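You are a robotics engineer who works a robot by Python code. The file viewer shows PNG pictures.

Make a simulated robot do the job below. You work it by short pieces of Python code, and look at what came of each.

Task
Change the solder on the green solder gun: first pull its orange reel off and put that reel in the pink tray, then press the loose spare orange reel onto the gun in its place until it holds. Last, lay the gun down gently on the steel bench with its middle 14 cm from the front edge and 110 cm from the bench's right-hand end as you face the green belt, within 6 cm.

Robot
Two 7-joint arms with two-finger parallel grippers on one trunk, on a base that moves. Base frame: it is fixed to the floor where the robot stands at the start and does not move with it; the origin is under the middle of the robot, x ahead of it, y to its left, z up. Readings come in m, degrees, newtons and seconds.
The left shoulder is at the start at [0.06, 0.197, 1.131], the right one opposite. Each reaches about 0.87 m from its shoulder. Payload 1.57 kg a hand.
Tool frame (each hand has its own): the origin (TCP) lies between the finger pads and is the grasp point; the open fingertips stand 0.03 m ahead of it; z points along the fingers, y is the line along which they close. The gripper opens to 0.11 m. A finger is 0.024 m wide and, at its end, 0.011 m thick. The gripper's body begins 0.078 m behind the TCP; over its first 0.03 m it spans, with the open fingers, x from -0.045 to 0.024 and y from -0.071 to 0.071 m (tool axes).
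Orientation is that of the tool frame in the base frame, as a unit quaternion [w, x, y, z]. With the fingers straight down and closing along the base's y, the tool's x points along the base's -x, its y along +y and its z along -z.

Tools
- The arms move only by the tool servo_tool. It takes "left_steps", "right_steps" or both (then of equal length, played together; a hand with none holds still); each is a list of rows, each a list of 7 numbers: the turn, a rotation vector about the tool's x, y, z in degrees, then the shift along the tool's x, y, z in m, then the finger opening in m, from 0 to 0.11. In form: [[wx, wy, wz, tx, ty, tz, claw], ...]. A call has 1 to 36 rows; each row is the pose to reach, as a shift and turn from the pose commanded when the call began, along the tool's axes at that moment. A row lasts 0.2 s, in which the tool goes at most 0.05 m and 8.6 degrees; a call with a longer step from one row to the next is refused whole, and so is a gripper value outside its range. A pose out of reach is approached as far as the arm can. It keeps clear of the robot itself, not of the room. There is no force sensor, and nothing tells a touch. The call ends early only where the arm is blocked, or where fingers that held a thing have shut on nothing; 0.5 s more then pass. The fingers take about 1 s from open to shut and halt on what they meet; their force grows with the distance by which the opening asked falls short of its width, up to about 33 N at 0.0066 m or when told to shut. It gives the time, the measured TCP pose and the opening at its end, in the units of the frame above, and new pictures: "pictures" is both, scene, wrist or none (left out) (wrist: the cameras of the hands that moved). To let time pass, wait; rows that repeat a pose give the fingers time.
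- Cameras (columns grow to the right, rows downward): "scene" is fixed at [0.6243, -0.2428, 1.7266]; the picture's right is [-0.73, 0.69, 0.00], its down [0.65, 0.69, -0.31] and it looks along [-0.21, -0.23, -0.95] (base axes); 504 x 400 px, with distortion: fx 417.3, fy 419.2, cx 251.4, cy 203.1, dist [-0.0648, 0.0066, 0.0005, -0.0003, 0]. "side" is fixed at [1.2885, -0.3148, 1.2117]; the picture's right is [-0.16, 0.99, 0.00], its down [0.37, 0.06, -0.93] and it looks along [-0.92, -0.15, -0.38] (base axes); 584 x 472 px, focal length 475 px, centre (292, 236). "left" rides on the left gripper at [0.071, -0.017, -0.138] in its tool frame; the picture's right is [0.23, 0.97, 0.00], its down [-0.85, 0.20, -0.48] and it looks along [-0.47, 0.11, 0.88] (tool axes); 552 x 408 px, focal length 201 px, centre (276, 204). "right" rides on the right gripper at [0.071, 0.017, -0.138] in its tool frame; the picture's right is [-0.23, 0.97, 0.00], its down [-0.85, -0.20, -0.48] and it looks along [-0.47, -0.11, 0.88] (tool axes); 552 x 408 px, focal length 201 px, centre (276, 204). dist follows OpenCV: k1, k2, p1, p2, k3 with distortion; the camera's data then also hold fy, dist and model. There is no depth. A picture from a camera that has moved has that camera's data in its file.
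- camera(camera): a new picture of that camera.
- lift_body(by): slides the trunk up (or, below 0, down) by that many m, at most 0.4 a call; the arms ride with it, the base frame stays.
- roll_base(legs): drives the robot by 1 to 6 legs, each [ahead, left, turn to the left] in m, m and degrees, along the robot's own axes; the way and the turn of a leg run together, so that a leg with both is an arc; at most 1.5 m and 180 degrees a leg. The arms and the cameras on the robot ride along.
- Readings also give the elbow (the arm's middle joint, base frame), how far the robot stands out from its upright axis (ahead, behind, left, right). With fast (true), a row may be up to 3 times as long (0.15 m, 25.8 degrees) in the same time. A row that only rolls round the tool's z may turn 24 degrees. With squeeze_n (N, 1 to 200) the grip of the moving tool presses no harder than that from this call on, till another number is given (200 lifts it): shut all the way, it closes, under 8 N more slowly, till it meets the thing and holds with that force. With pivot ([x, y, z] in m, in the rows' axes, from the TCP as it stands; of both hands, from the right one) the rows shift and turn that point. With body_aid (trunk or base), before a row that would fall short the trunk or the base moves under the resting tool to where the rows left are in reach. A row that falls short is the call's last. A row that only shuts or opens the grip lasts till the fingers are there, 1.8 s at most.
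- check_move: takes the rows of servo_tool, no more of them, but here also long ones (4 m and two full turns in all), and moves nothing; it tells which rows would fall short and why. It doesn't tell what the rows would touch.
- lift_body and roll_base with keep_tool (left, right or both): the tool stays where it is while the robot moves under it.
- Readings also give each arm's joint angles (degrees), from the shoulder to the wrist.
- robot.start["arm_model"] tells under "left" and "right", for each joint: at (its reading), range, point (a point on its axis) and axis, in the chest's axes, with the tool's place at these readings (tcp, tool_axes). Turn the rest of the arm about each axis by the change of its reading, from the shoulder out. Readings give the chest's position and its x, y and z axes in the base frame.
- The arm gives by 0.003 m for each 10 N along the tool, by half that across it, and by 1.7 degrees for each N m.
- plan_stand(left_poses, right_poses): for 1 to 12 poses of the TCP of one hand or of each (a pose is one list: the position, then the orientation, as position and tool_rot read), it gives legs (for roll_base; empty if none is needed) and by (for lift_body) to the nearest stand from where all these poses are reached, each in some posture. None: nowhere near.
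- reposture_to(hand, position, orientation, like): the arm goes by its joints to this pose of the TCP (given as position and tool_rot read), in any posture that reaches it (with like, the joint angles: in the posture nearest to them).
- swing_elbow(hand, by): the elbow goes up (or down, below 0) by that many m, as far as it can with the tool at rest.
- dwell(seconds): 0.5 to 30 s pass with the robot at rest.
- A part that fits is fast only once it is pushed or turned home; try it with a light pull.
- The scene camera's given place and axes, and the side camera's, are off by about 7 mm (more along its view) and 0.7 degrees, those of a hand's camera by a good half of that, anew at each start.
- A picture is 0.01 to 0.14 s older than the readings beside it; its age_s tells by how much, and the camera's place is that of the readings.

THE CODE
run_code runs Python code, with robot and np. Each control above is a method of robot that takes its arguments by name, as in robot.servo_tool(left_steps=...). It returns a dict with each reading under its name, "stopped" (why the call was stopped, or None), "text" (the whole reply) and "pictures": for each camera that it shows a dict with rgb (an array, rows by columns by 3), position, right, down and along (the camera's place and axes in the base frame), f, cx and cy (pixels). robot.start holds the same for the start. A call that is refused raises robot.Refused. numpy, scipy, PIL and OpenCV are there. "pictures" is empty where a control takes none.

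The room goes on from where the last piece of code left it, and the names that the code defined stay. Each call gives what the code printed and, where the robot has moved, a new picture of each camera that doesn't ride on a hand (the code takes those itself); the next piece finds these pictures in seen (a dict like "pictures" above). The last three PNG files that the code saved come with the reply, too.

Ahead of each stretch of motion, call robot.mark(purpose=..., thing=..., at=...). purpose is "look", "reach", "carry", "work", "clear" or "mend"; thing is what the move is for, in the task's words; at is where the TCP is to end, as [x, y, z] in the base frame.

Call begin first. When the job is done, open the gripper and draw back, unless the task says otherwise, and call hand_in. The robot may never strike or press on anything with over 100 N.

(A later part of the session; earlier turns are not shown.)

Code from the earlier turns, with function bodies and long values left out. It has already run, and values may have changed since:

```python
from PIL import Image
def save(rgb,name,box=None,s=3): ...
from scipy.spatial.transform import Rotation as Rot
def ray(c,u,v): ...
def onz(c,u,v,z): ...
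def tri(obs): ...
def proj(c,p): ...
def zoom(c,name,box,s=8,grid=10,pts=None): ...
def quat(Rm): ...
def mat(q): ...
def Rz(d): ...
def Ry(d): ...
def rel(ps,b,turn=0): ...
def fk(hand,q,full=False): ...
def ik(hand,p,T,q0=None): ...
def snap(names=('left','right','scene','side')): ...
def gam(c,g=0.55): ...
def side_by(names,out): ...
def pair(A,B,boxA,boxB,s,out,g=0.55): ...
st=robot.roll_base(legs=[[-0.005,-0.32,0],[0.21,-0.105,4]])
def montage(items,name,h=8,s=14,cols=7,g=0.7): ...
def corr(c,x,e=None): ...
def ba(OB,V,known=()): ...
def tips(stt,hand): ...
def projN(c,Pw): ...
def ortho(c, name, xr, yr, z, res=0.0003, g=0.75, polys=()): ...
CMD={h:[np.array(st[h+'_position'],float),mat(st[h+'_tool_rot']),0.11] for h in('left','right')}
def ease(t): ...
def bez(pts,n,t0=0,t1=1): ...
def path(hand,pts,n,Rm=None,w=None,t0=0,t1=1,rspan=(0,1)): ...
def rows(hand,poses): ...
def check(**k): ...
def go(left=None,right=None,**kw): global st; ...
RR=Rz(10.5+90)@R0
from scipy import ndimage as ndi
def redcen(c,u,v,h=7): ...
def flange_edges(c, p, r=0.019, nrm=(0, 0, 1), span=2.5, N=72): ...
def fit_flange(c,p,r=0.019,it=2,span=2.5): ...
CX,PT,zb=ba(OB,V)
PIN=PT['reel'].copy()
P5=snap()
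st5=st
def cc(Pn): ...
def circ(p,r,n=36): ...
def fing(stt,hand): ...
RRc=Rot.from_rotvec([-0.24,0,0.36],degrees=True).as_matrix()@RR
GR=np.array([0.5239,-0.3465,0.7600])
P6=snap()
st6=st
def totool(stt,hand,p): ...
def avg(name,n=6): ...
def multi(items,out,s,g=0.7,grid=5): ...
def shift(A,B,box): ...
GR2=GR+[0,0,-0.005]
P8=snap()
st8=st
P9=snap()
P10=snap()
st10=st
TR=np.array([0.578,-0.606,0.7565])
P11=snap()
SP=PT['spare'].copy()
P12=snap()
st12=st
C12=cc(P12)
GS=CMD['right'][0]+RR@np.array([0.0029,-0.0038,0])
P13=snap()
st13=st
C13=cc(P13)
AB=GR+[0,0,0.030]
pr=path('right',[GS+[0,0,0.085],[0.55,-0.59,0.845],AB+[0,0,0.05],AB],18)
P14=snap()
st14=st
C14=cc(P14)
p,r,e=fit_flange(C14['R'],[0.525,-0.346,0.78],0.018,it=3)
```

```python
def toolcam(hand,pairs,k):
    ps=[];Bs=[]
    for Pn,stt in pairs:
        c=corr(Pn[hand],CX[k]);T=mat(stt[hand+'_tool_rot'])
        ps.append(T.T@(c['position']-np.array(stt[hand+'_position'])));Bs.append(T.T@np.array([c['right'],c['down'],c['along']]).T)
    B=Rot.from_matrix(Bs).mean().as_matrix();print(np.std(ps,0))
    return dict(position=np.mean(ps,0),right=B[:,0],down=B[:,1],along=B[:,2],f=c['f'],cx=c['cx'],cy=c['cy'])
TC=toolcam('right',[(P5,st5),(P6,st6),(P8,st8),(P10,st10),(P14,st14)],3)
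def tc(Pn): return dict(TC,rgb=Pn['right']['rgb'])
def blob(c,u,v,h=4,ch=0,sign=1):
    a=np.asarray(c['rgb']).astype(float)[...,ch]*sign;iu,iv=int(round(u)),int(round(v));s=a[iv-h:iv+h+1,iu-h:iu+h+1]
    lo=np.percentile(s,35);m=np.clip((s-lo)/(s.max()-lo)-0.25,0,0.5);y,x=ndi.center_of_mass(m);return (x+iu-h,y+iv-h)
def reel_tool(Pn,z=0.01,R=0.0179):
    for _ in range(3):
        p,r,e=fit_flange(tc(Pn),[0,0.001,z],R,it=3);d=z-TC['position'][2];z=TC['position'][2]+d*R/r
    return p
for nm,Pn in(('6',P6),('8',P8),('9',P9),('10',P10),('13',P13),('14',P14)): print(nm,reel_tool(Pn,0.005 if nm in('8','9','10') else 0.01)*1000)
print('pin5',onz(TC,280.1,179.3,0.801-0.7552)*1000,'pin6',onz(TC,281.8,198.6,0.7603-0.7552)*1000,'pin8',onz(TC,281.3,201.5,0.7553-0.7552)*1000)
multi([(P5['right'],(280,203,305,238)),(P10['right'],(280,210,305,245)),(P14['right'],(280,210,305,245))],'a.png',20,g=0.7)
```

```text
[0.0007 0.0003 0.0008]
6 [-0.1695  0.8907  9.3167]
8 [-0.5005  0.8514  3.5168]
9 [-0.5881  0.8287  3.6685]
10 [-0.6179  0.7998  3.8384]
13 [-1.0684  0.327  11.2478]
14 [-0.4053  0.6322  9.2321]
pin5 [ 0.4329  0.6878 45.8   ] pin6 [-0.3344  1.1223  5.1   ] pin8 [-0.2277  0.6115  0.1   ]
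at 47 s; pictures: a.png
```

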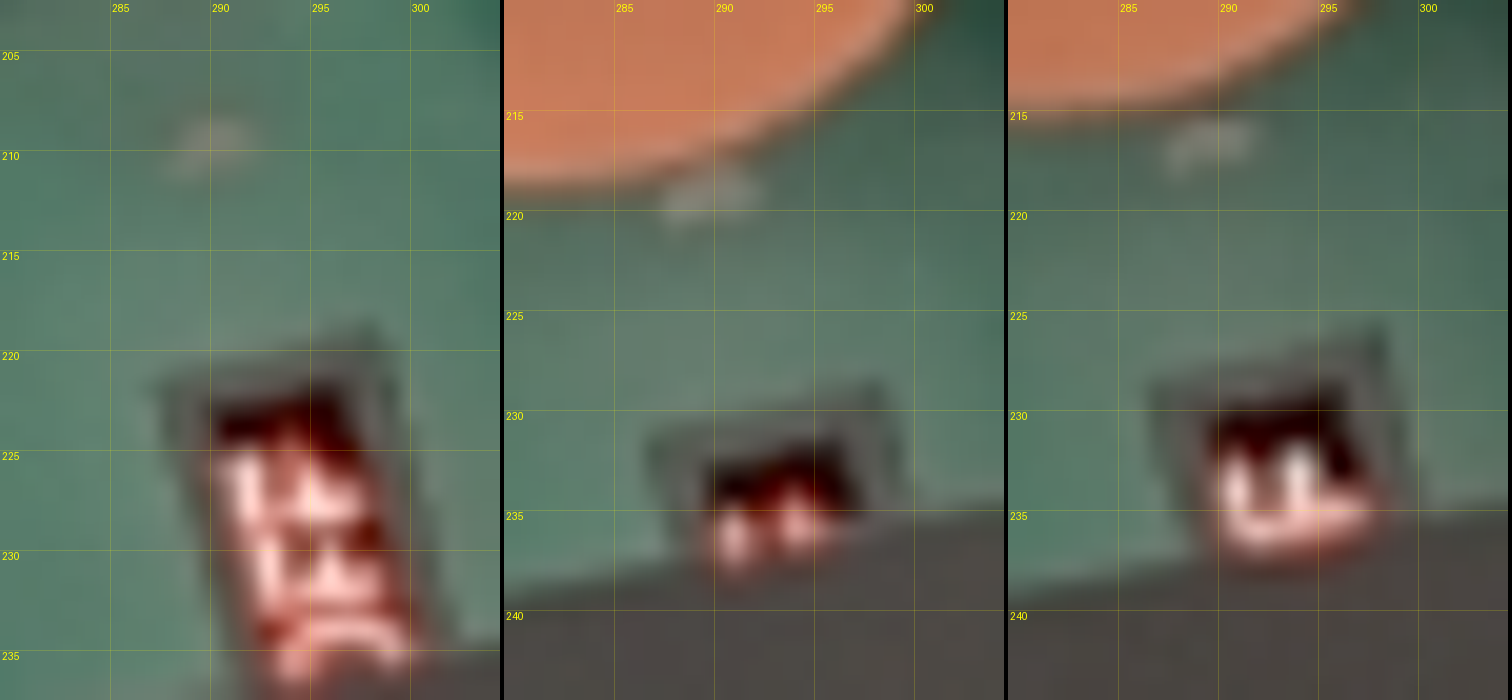

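```python
F={'5':((290.0,209.8),(292.9,222.0),0.8010),'10':((289.8,219.3),(292.8,231.8),0.7862),'14':((289.6,216.7),(292.7,229.3),0.7898)}
pin5=onz(TC,280.1,179.3,0.801-0.7552)
o5=[onz(TC,*F['5'][0],0.801-0.7565),onz(TC,*F['5'][1],0.801-0.759)]
for k in('10','14'):
    o=[onz(TC,*F[k][0],F[k][2]-0.7565),onz(TC,*F[k][1],F[k][2]-0.759)]
    print(k,[(pin5+a-b)*1000 for a,b in zip(o,o5)])
```

```text
10 [array([-1.6299, -0.8683, 31.    ]), array([-1.3503, -0.8908, 31.    ])]
14 [array([-0.854 , -0.6925, 34.6   ]), array([-0.8736, -0.6298, 34.6   ])]
at 47 s; pictures: none, as the robot has not moved
```

```python
def az(c,u,v):
    o,d=ray(c,u,v);return np.arctan2(d[1],d[0])*np.linalg.norm((PIN-o)[:2])*1000
c=C14['L'];print('reel',az(c,173.2,218.2),az(c,209.3,226.4),(az(c,173.2,218.2)+az(c,209.3,226.4))/2,'pin',az(c,199.7,199),az(c,193.7,217.2))
nv=-RR[:,1];av=-RR[:,0]
GI=GR+0.0007*nv+0.0002*av
robot.mark(purpose='work',thing='spare orange reel onto the gun',at=[0.5255,-0.3455,0.759])
go(right=path('right',[GI+[0,0,0.028],GI+[0,0,0.026],GI+[0,0,0.0205]],5))
P15=snap(); st15=st;C15=cc(P15)
print(reel_tool(P15)*1000)
multi([(P14['right'],(245,150,320,240)),(P15['right'],(245,150,320,240))],'a.png',10,g=0.7,grid=10)
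multi([(P14['left'],(160,160,235,240)),(P15['left'],(160,160,235,240))],'b.png',10,g=0.7,grid=10)
multi([(P14['side'],(320,280,370,350)),(P15['side'],(320,280,370,350))],'c.png',14,grid=10)
```

```text
reel 19.589940496021836 54.807332970074754 37.198636733048296 pin 36.2846326772714 37.106109657945126
left pos [ 0.4343 -0.3042  0.7557] err mm [-0.7  1.   0.9] rot err [-0.1  -0.15 -0.08] w 0.0382
right pos [ 0.5263 -0.3466  0.7813] err mm [ 1.7 -0.4  0.8] rot err [-0.08 -0.03 -0.15] w 0.0347
t 47.7 chest [0.0199, -0.4424, 1.1301]
[-0.4022  0.6587  9.216 ]
at 48 s; pictures: scene, side, a.png, b.png, c.png
```

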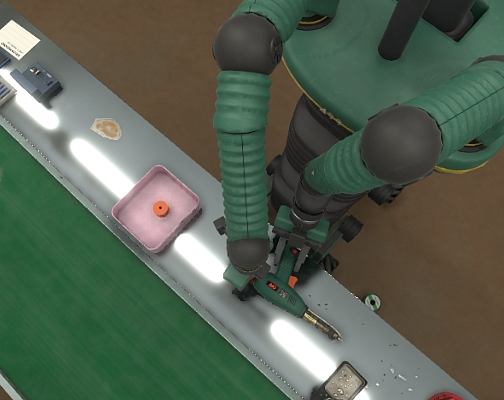

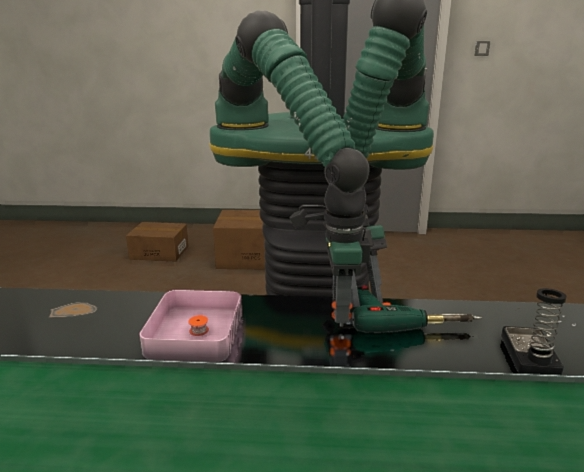

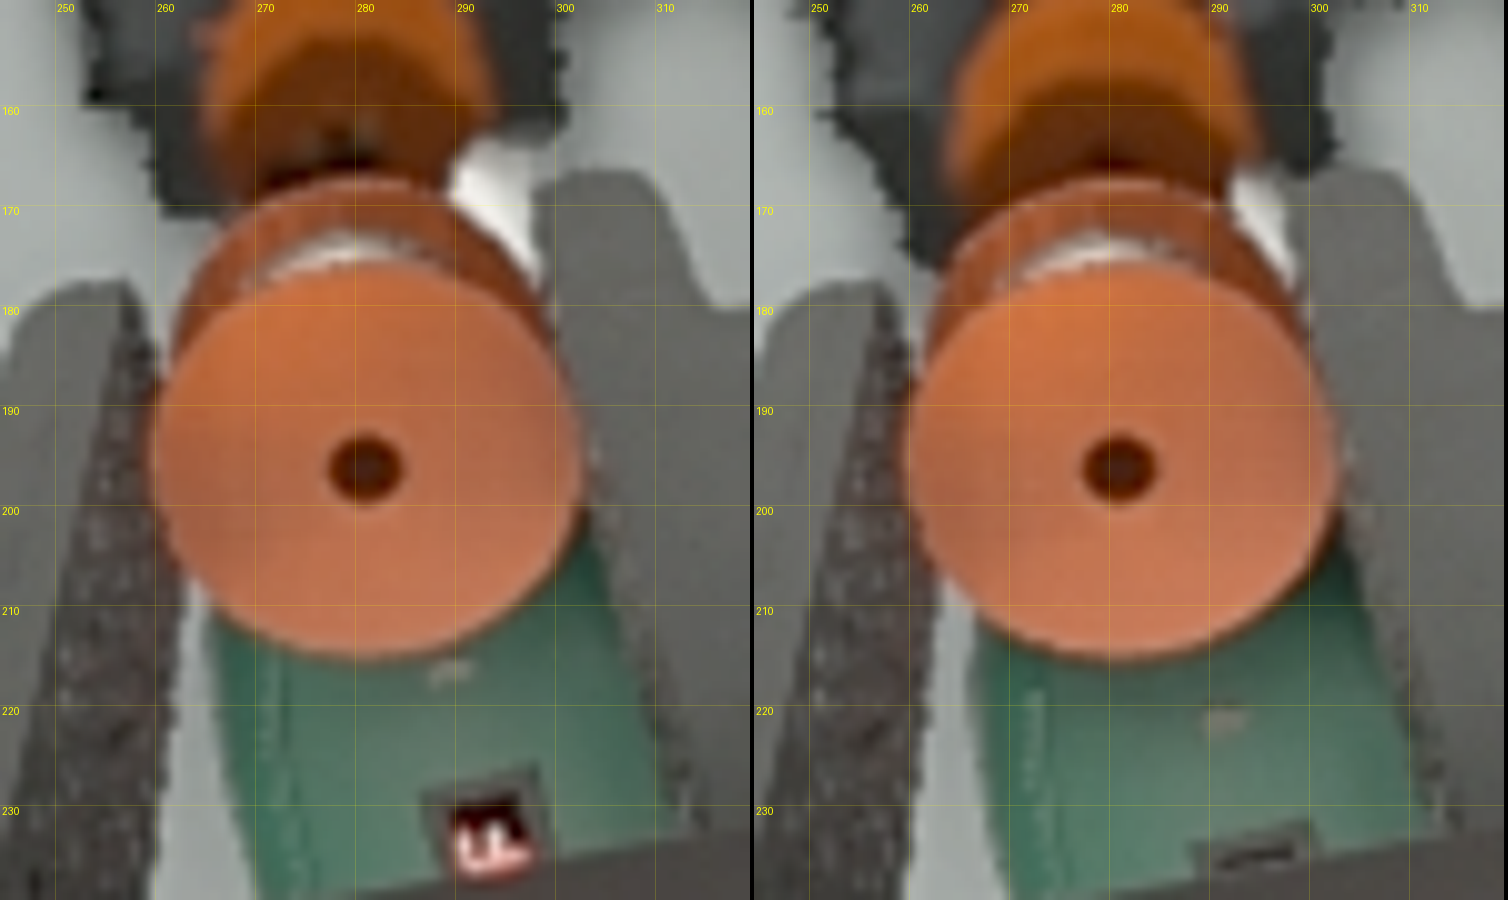

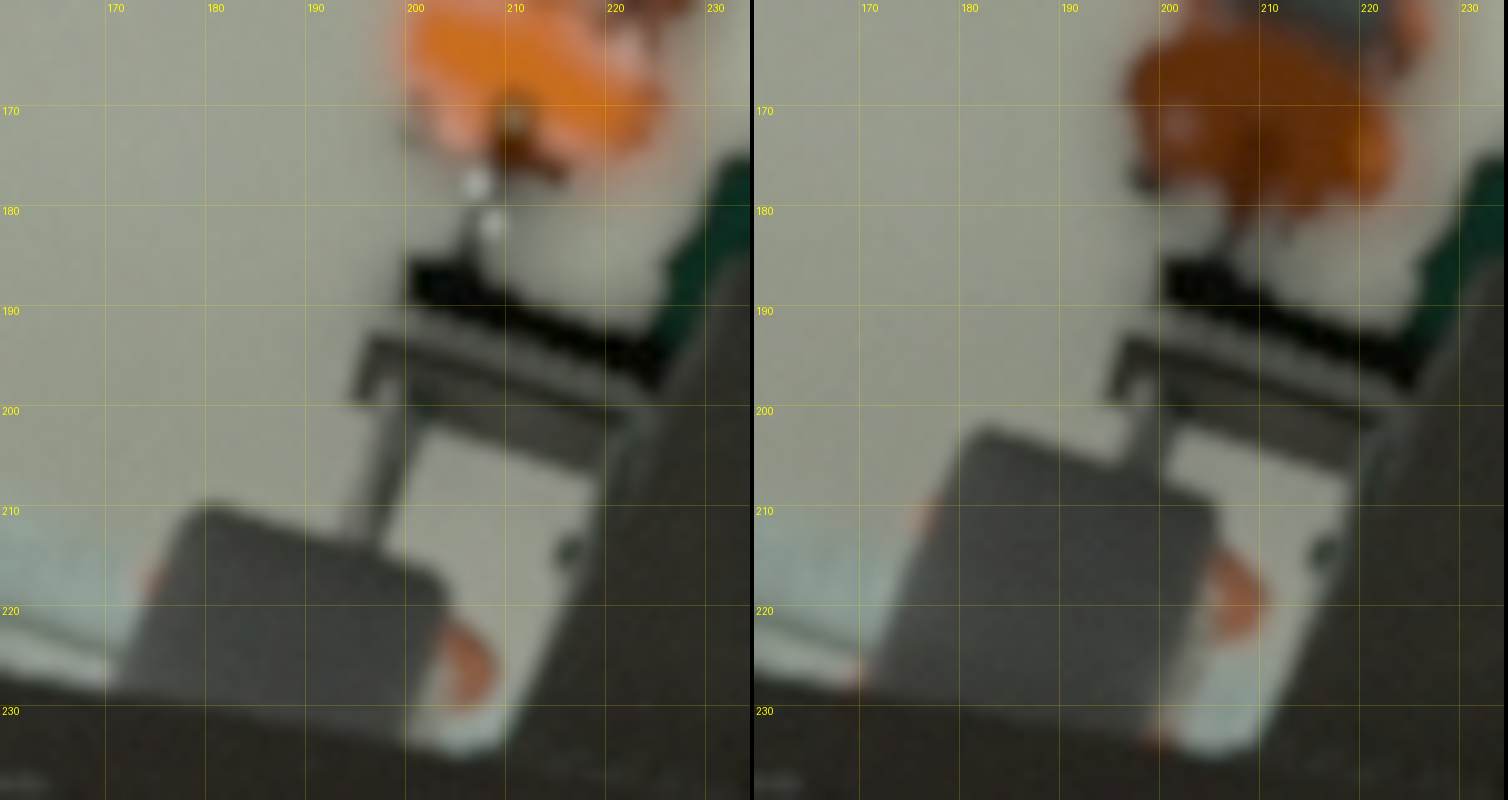

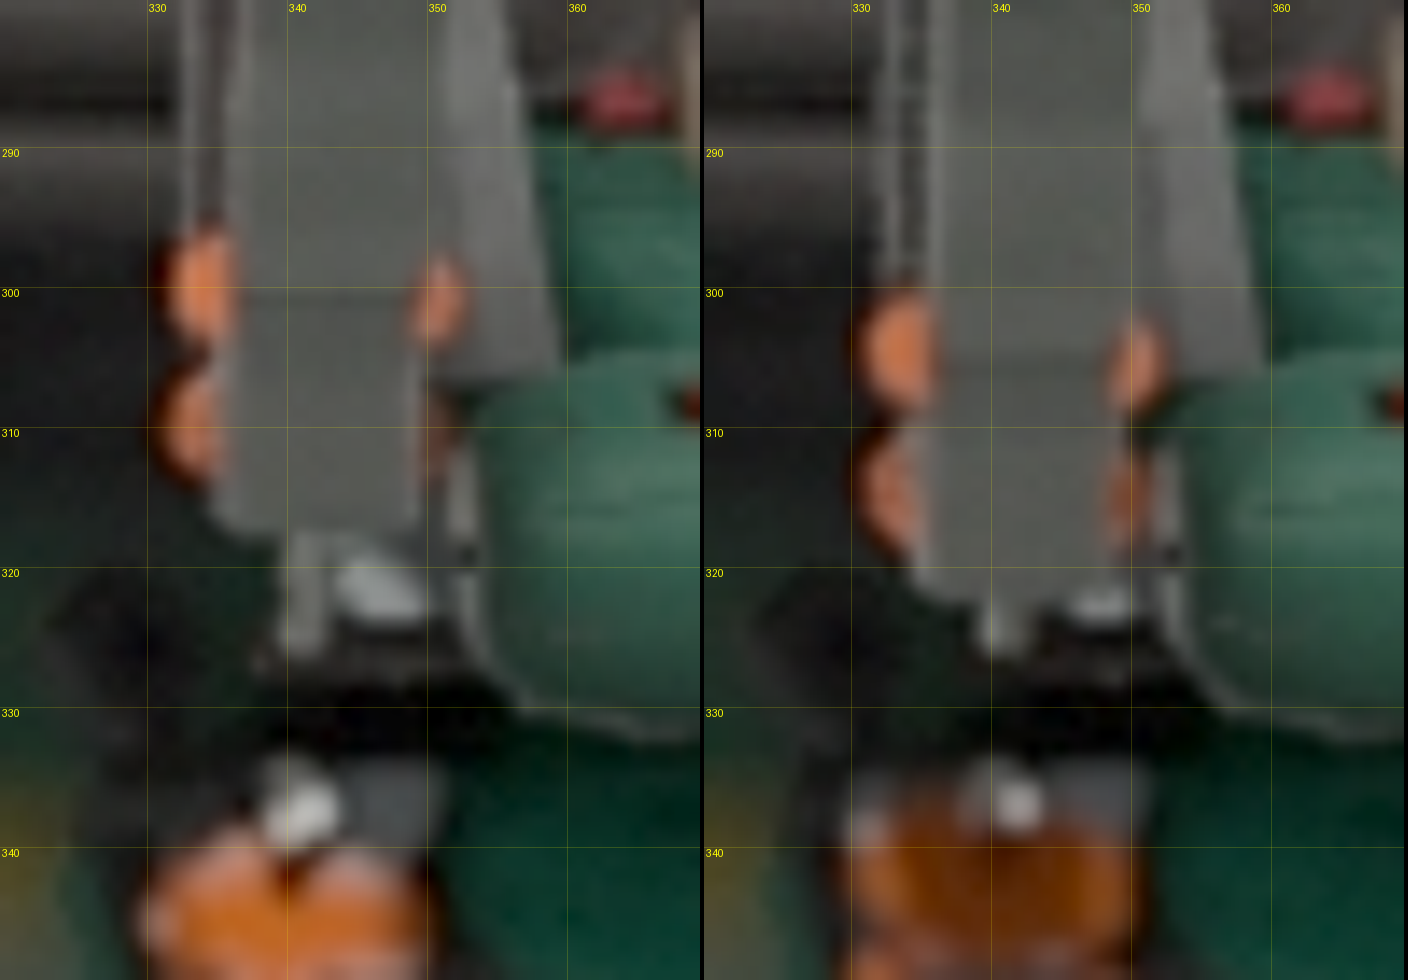

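```python
GI2=GR+0.0003*nv+0.0002*av
robot.mark(purpose='work',thing='spare orange reel onto the gun',at=[0.5255,-0.3455,0.755])
go(right=path('right',[GI2+[0,0,-0.006]],8))
P16=snap(); st16=st
print(reel_tool(P16)*1000)
multi([(P6['right'],(255,165,310,240)),(P8['right'],(255,165,310,240)),(P16['right'],(255,165,310,240))],'a.png',10,g=0.8,grid=10)
multi([(P6['left'],(170,160,230,240)),(P8['left'],(170,160,230,240)),(P16['left'],(170,160,230,240))],'b.png',9,g=0.7,grid=10)
multi([(P6['side'],(320,290,490,350))],'/tmp/c1.jpg',8,grid=10);multi([(P16['side'],(320,290,490,350))],'/tmp/c2.jpg',8,grid=10)
Image.fromarray(np.vstack([np.array(Image.open('/tmp/c1.jpg')),np.array(Image.open('/tmp/c2.jpg'))])).save('c.png')
for nm,box in(('switch',(268,180,300,204)),('trigger',(278,213,300,235)),('tube',(345,245,375,266))): print(nm,shift(P15['left'],P16['left'],box))
for nm,box in(('body',(356,303,425,335)),('tip',(430,310,485,325))): print(nm,shift(P15['side'],P16['side'],box))
```

```text
left pos [ 0.4341 -0.3046  0.7562] err mm [-0.9  0.6  1.4] rot err [ 0.27  0.31 -0.08] w 0.0382
right pos [ 0.5266 -0.3463  0.7594] err mm [ 2.4 -0.1  5.4] rot err [ 0.37 -0.56 -0.24] w 0.0347
t 49.4 chest [0.0182, -0.443, 1.1299]
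[-0.4486  0.6432  9.1777]
switch (array([0.04, 0.24]), 0.99)
trigger (array([-0.03, -0.01]), 0.998)
tube (array([-0.35, -0.39]), 0.988)
body (array([-0.31, -0.09]), 0.989)
tip (array([-0.31, -0.36]), 0.873)
at 49 s; pictures: scene, side, a.png, b.png, c.png
```

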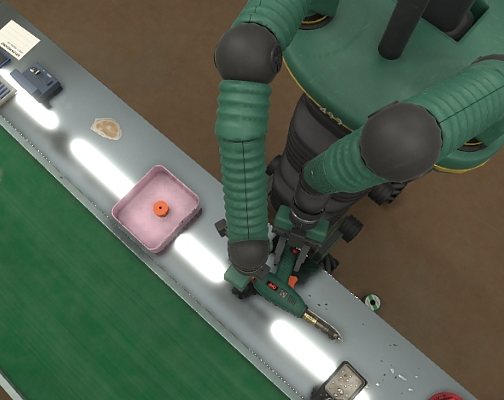

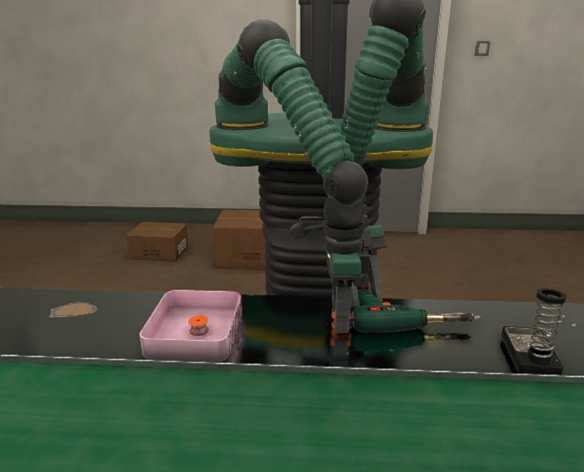

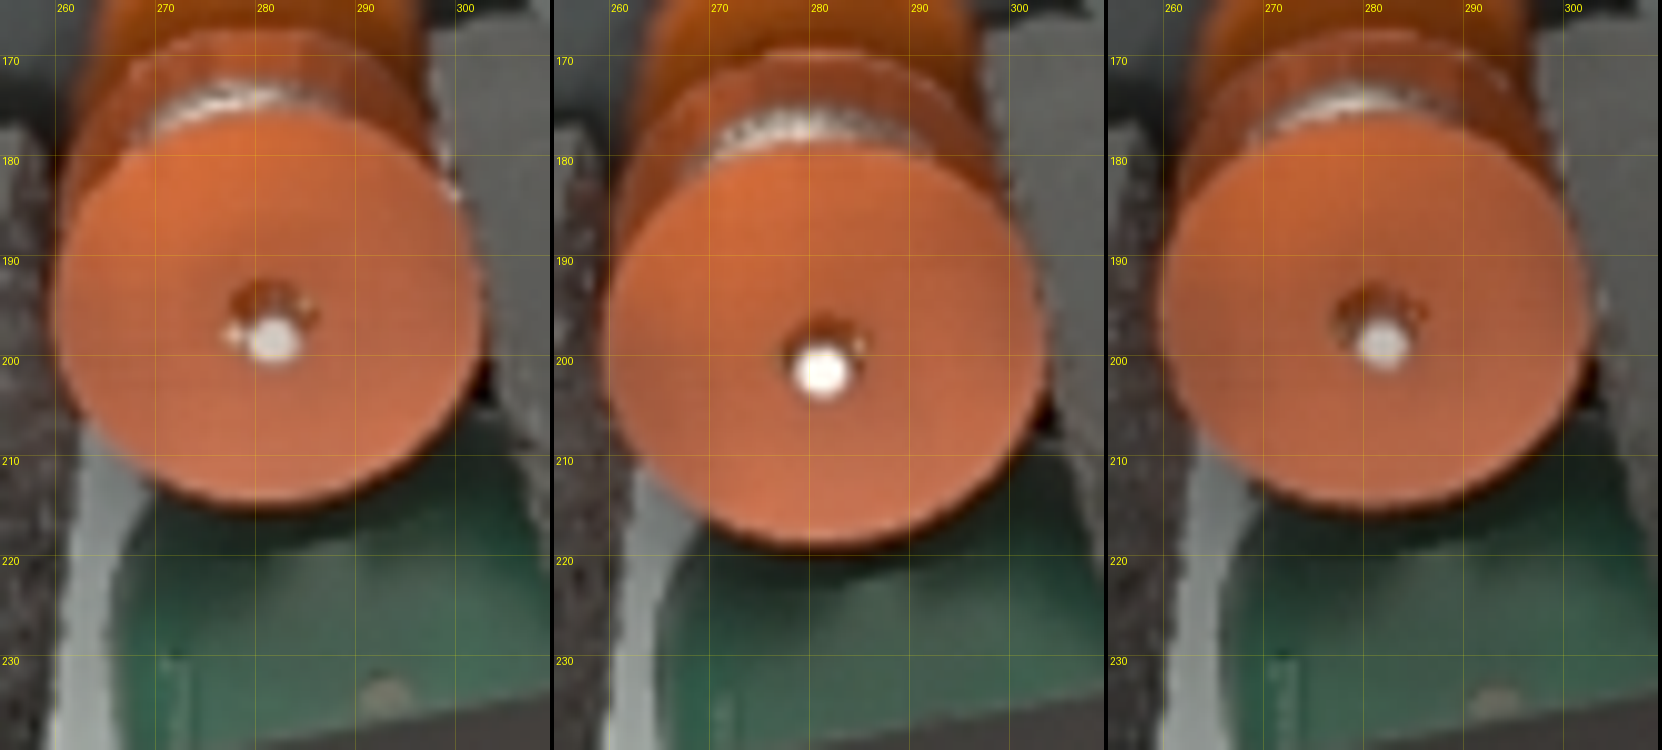

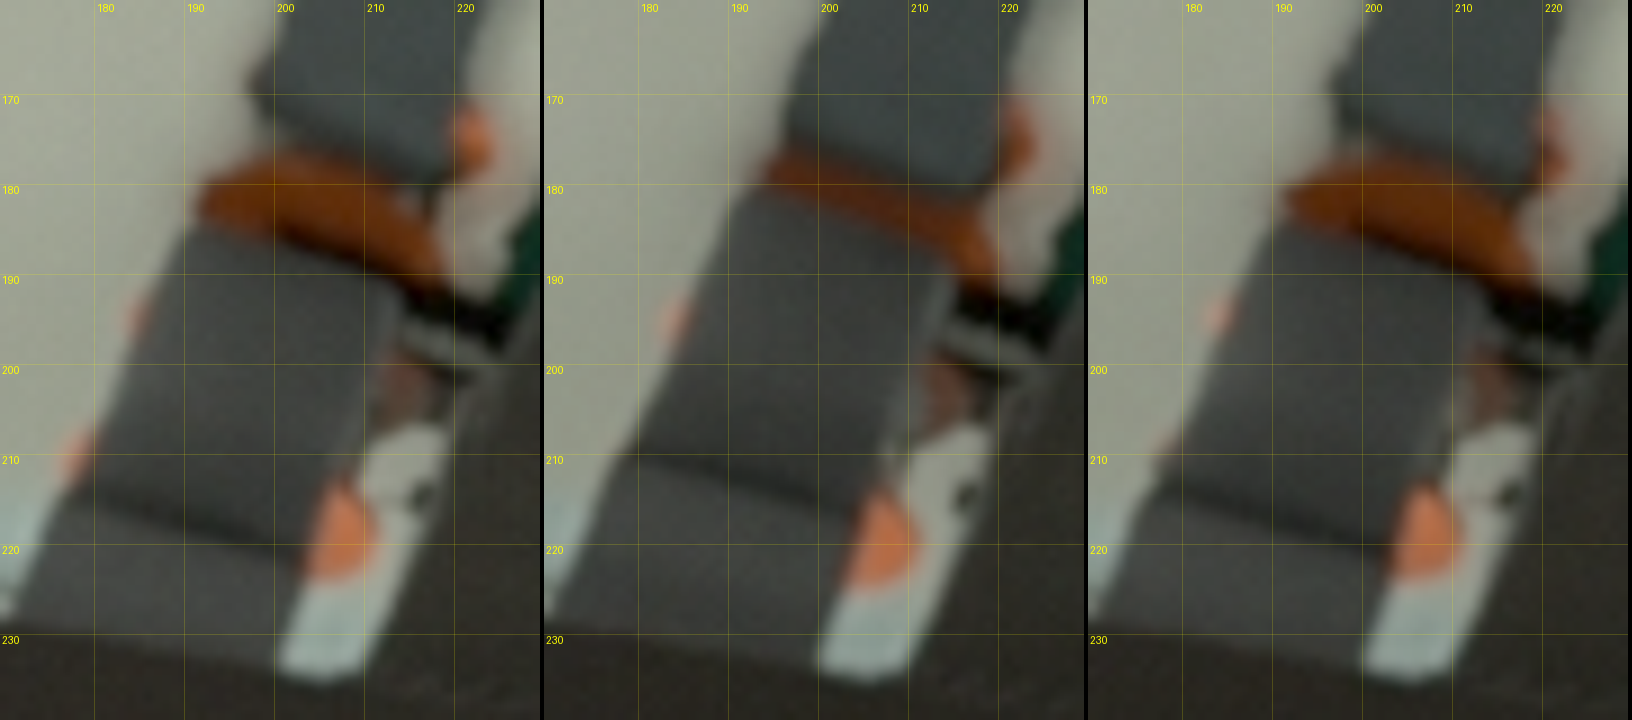

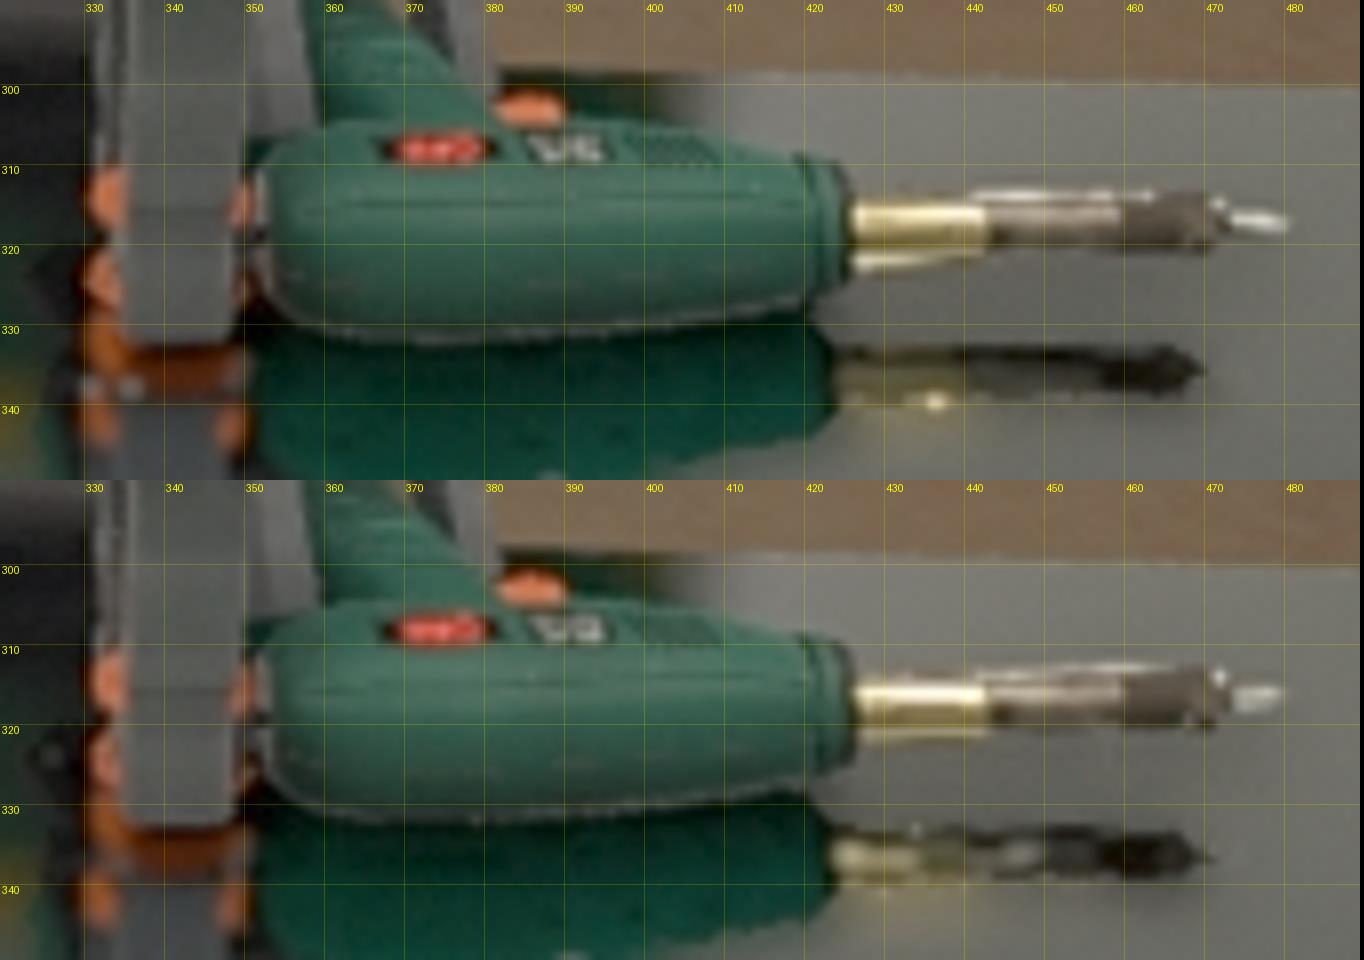

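```python
robot.mark(purpose='work',thing='spare orange reel on the gun (light pull)',at=[0.5255,-0.3455,0.763])
go(right=path('right',[GI2+[0,0,0.0035]],4))
P17=snap(); st17=st
print(reel_tool(P17)*1000)
multi([(P6['right'],(255,165,310,240)),(P16['right'],(255,165,310,240)),(P17['right'],(255,165,310,240))],'a.png',10,g=0.8,grid=10)
multi([(P8['left'],(170,160,230,240)),(P16['left'],(170,160,230,240)),(P17['left'],(170,160,230,240))],'b.png',9,g=0.7,grid=10)
for nm,box in(('switch',(268,180,300,204)),('trigger',(278,213,300,235)),('tube',(345,245,375,266))): print(nm,shift(P15['left'],P17['left'],box))
for nm,box in(('body',(356,303,425,335)),('tip',(430,310,485,325))): print(nm,shift(P15['side'],P17['side'],box))
```

```text
left pos [ 0.4335 -0.3038  0.7564] err mm [-1.5  1.4  1.6] rot err [ 0.03 -0.01  0.2 ] w 0.0382
right pos [ 0.5257 -0.3454  0.7651] err mm [1.5 0.8 1.6] rot err [-0.01  0.06 -0.24] w 0.0347
t 50.5 chest [0.0185, -0.4428, 1.1296]
[-0.4482  0.6152  9.1847]
switch (array([0.05, 0.37]), 0.988)
trigger (array([-0.03, -0.12]), 0.997)
tube (array([-0.13, -0.33]), 0.992)
body (array([-0.09, -0.08]), 0.991)
tip (array([-0.13, -0.01]), 0.992)
at 51 s; pictures: scene, side, a.png, b.png
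```

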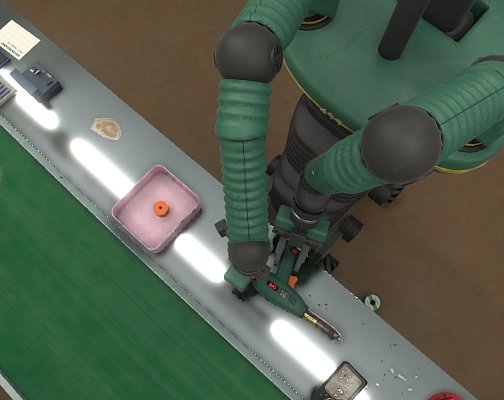

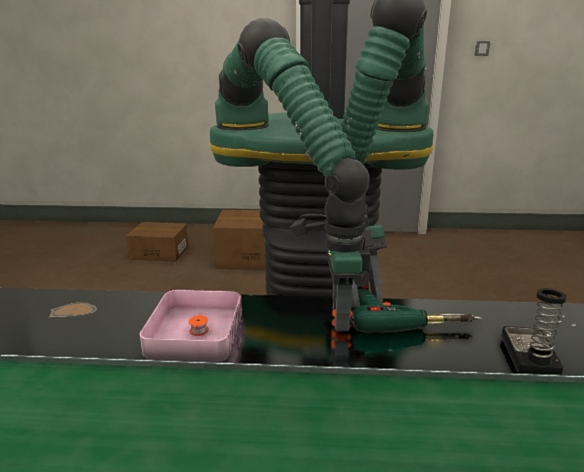

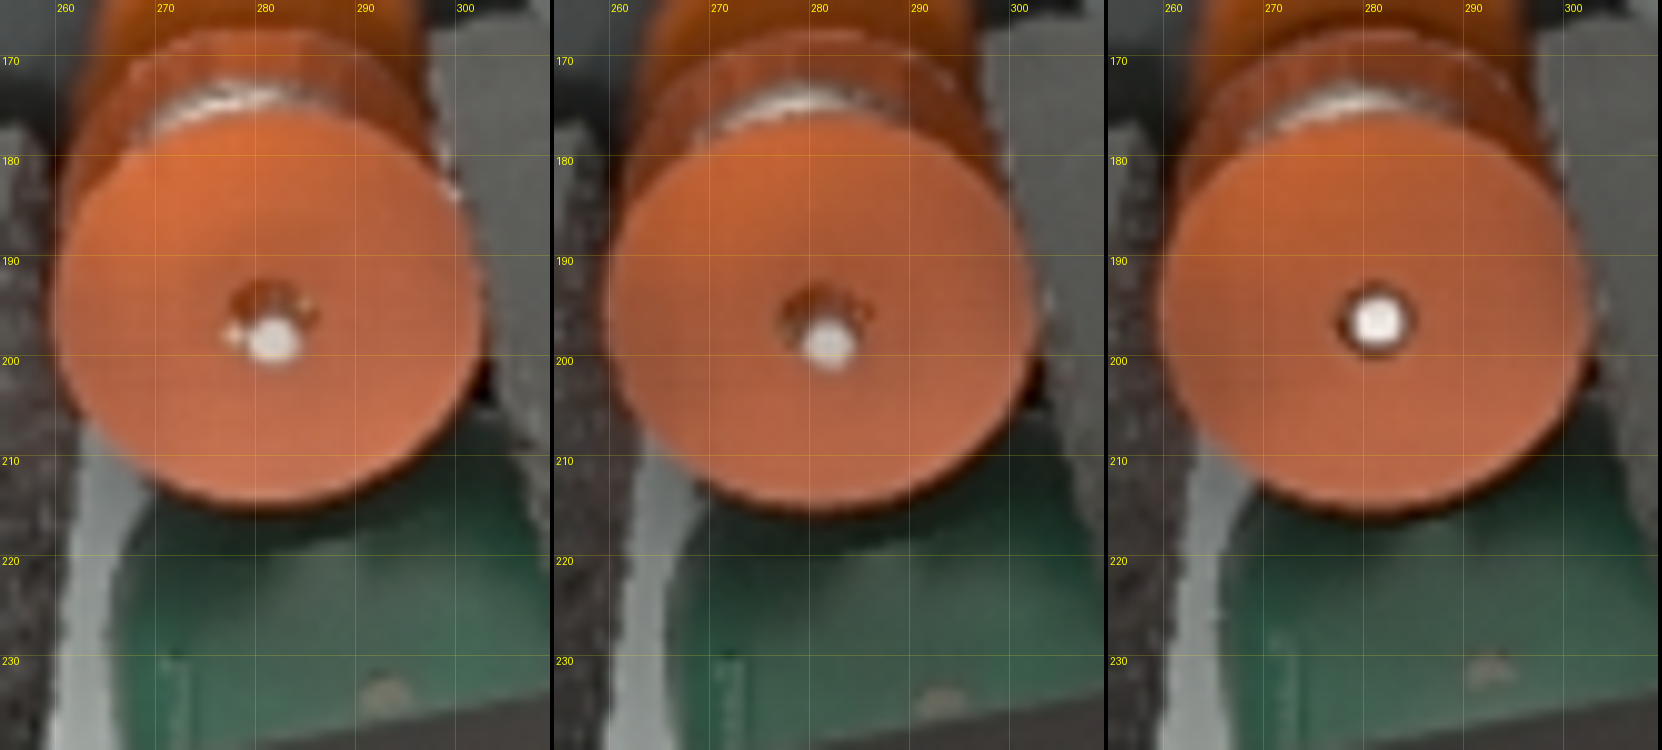

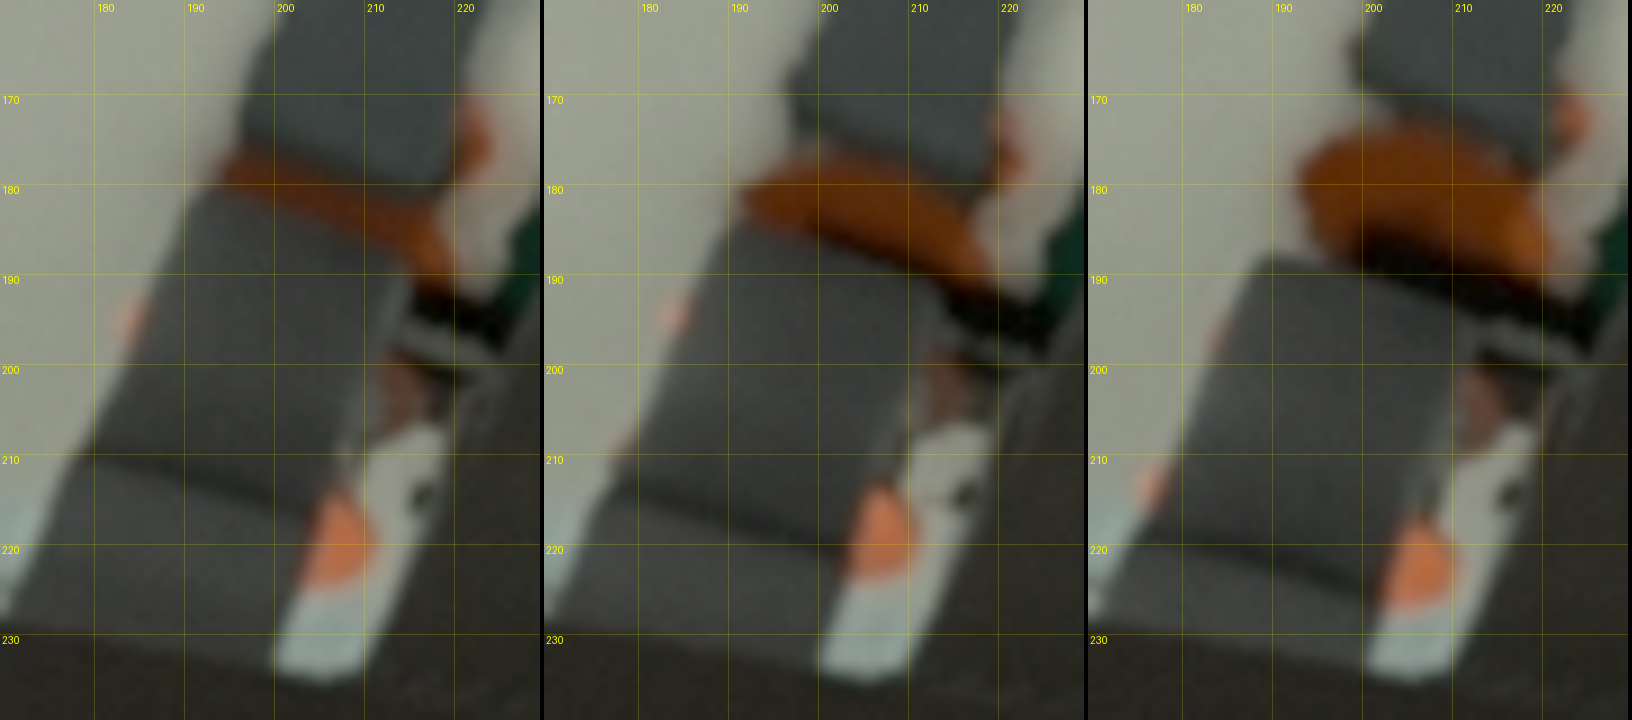

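```python
robot.mark(purpose='work',thing='spare orange reel (lift clear to press again)',at=[0.5255,-0.3455,0.790])
go(right=path('right',[GI+[0,0,0.012],GI+[0,0,0.030]],7))
P18=snap(); st18=st
print(reel_tool(P18)*1000)
multi([(P14['right'],(265,190,310,240)),(P18['right'],(265,190,310,240))],'a.png',16,g=0.7,grid=5)
multi([(P14['left'],(165,180,225,240)),(P18['left'],(165,180,225,240))],'b.png',13,g=0.7,grid=5)
print('disp',shift(P14['right'],P18['right'],(284,224,301,234)),'finger',shift(P14['left'],P18['left'],(172,206,190,224)),'flange',shift(P14['left'],P18['left'],(199,216,211,232)),'bracket',shift(P14['left'],P18['left'],(192,191,218,210)))
```

```text
left pos [ 0.435  -0.3052  0.7571] err mm [0.  0.  2.3] rot err [ 0.03 -0.01  0.2 ] w 0.0382
right pos [ 0.5252 -0.3455  0.7913] err mm [0.6 0.7 1.3] rot err [ 0.08 -0.02 -0.24] w 0.0347
t 52.3 chest [0.0187, -0.4427, 1.1297]
[-0.4775  0.5741  9.362 ]
disp (array([ 0.15, -0.52]), 0.961) finger (array([-0.2 ,  0.91]), 0.999) flange (array([-0.36,  0.84]), 0.987) bracket (array([ 0.08, -0.22]), 0.994)
at 52 s; pictures: scene, side, a.png, b.png
```

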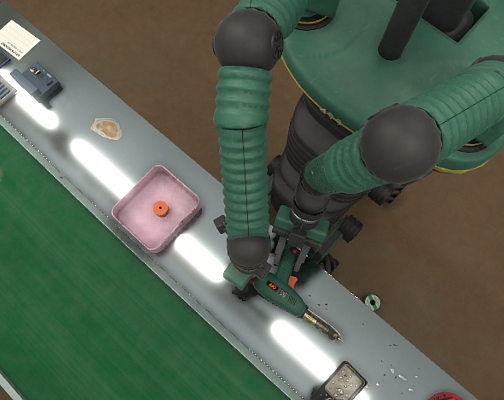

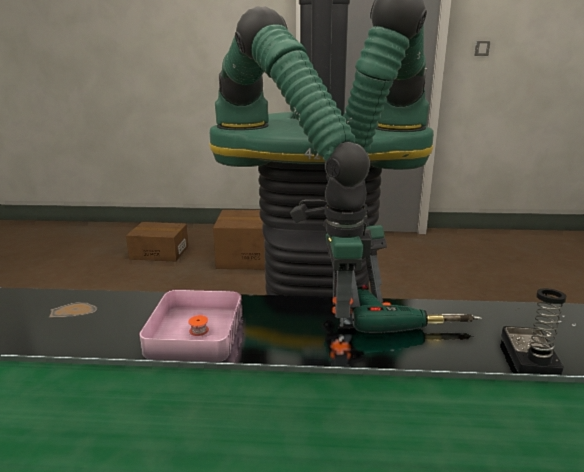

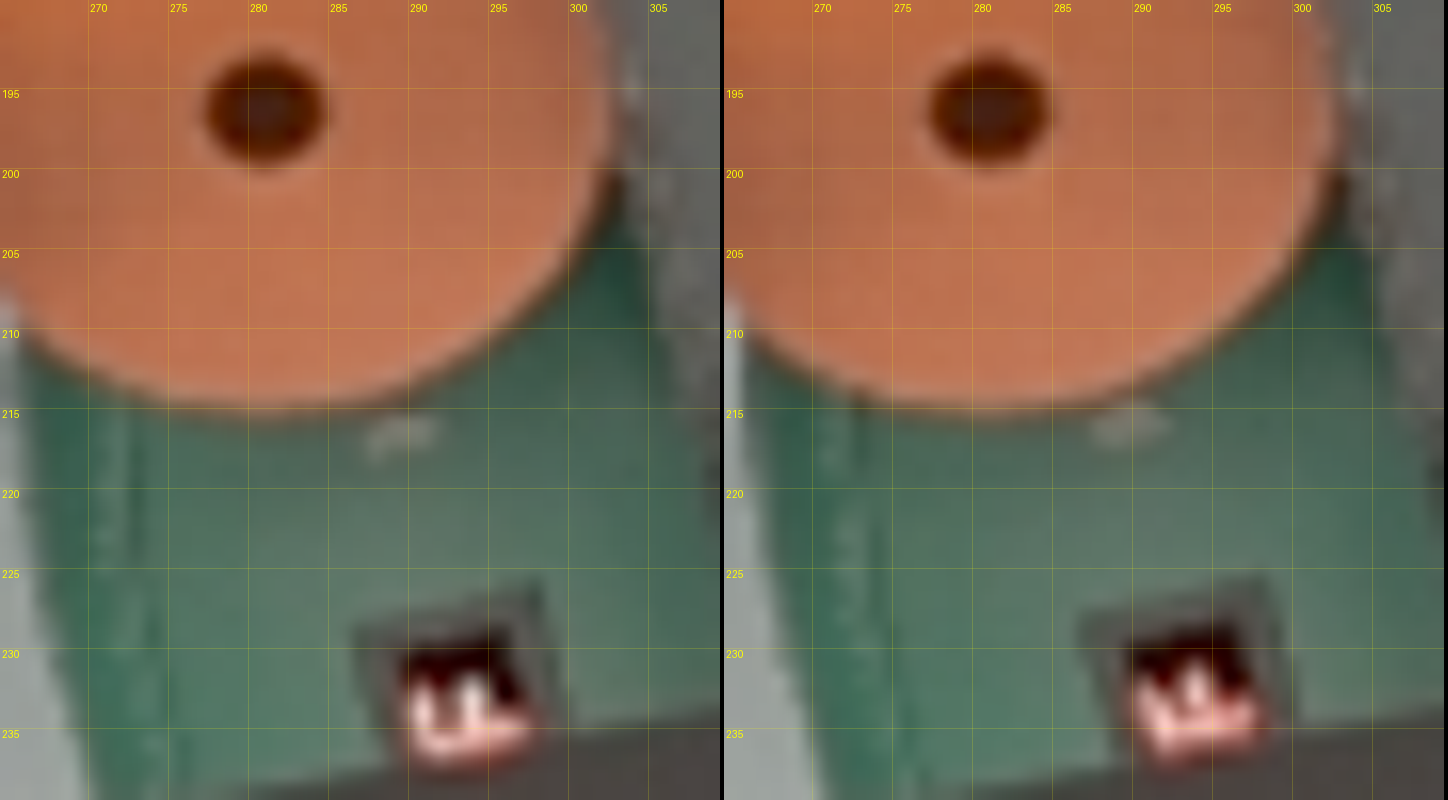

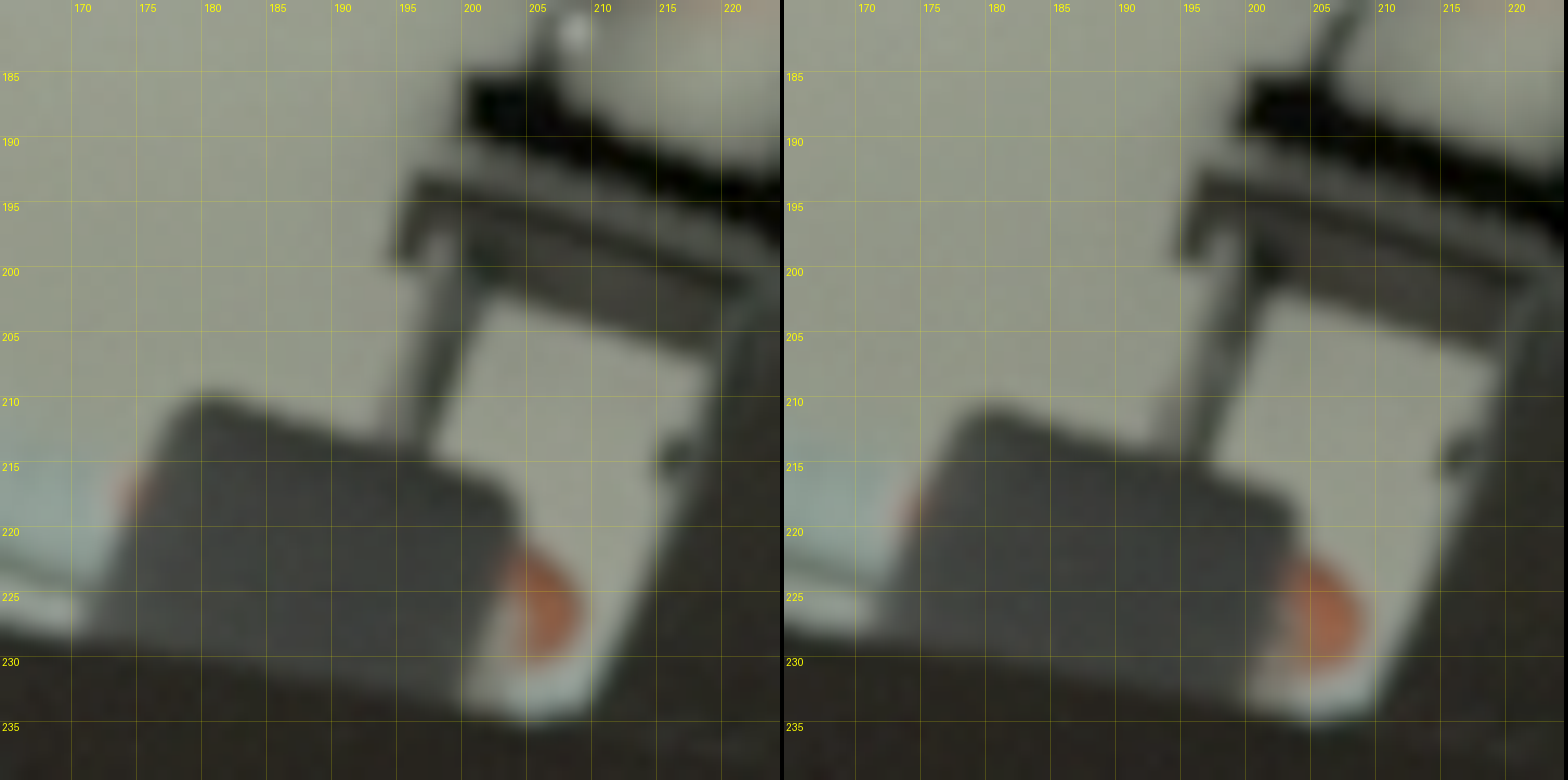

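```python
robot.mark(purpose='work',thing='spare orange reel onto the gun',at=[0.5255,-0.3455,0.755])
G3=GI+0.0002*nv
go(right=path('right',[G3+[0,0,0.028],G3+[0,0,0.026],G3+[0,0,0.0205]],4))
Pt=snap(('left',));sh=shift(P15['left'],Pt['left'],(201,211,213,227));print(sh)
if abs(sh[0][1])<1.0 and abs(sh[0][0])<1.2:
    go(right=path('right',[GI2+[0,0,-0.0075]],8))
P19=snap(); st19=st
print(reel_tool(P19)*1000)
multi([(P6['right'],(255,165,310,240)),(P16['right'],(255,165,310,240)),(P19['right'],(255,165,310,240))],'a.png',10,g=0.8,grid=10)
multi([(P6['left'],(170,160,230,240)),(P16['left'],(170,160,230,240)),(P19['left'],(170,160,230,240))],'b.png',9,g=0.7,grid=10)
```

```text
left pos [ 0.435  -0.3052  0.7571] err mm [0.  0.  2.3] rot err [ 0.03 -0.01  0.2 ] w 0.0382
right pos [ 0.5271 -0.3454  0.7815] err mm [2.4 0.7 1. ] rot err [-0.01  0.06 -0.24] w 0.0347
t 53.2 chest [0.0187, -0.4427, 1.1297]
(array([-0.12,  0.13]), 0.994)
left pos [ 0.435  -0.3054  0.7576] err mm [ 0.  -0.2  2.8] rot err [ 0.38  0.33 -0.05] w 0.0382
right pos [ 0.5267 -0.3456  0.76  ] err mm [2.5 0.6 7.5] rot err [ 0.46 -0.63 -0.15] w 0.0347
t 54.9 chest [0.0187, -0.4429, 1.1311]
[-0.4365  0.6529  9.1711]
at 55 s; pictures: scene, side, a.png, b.png
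```

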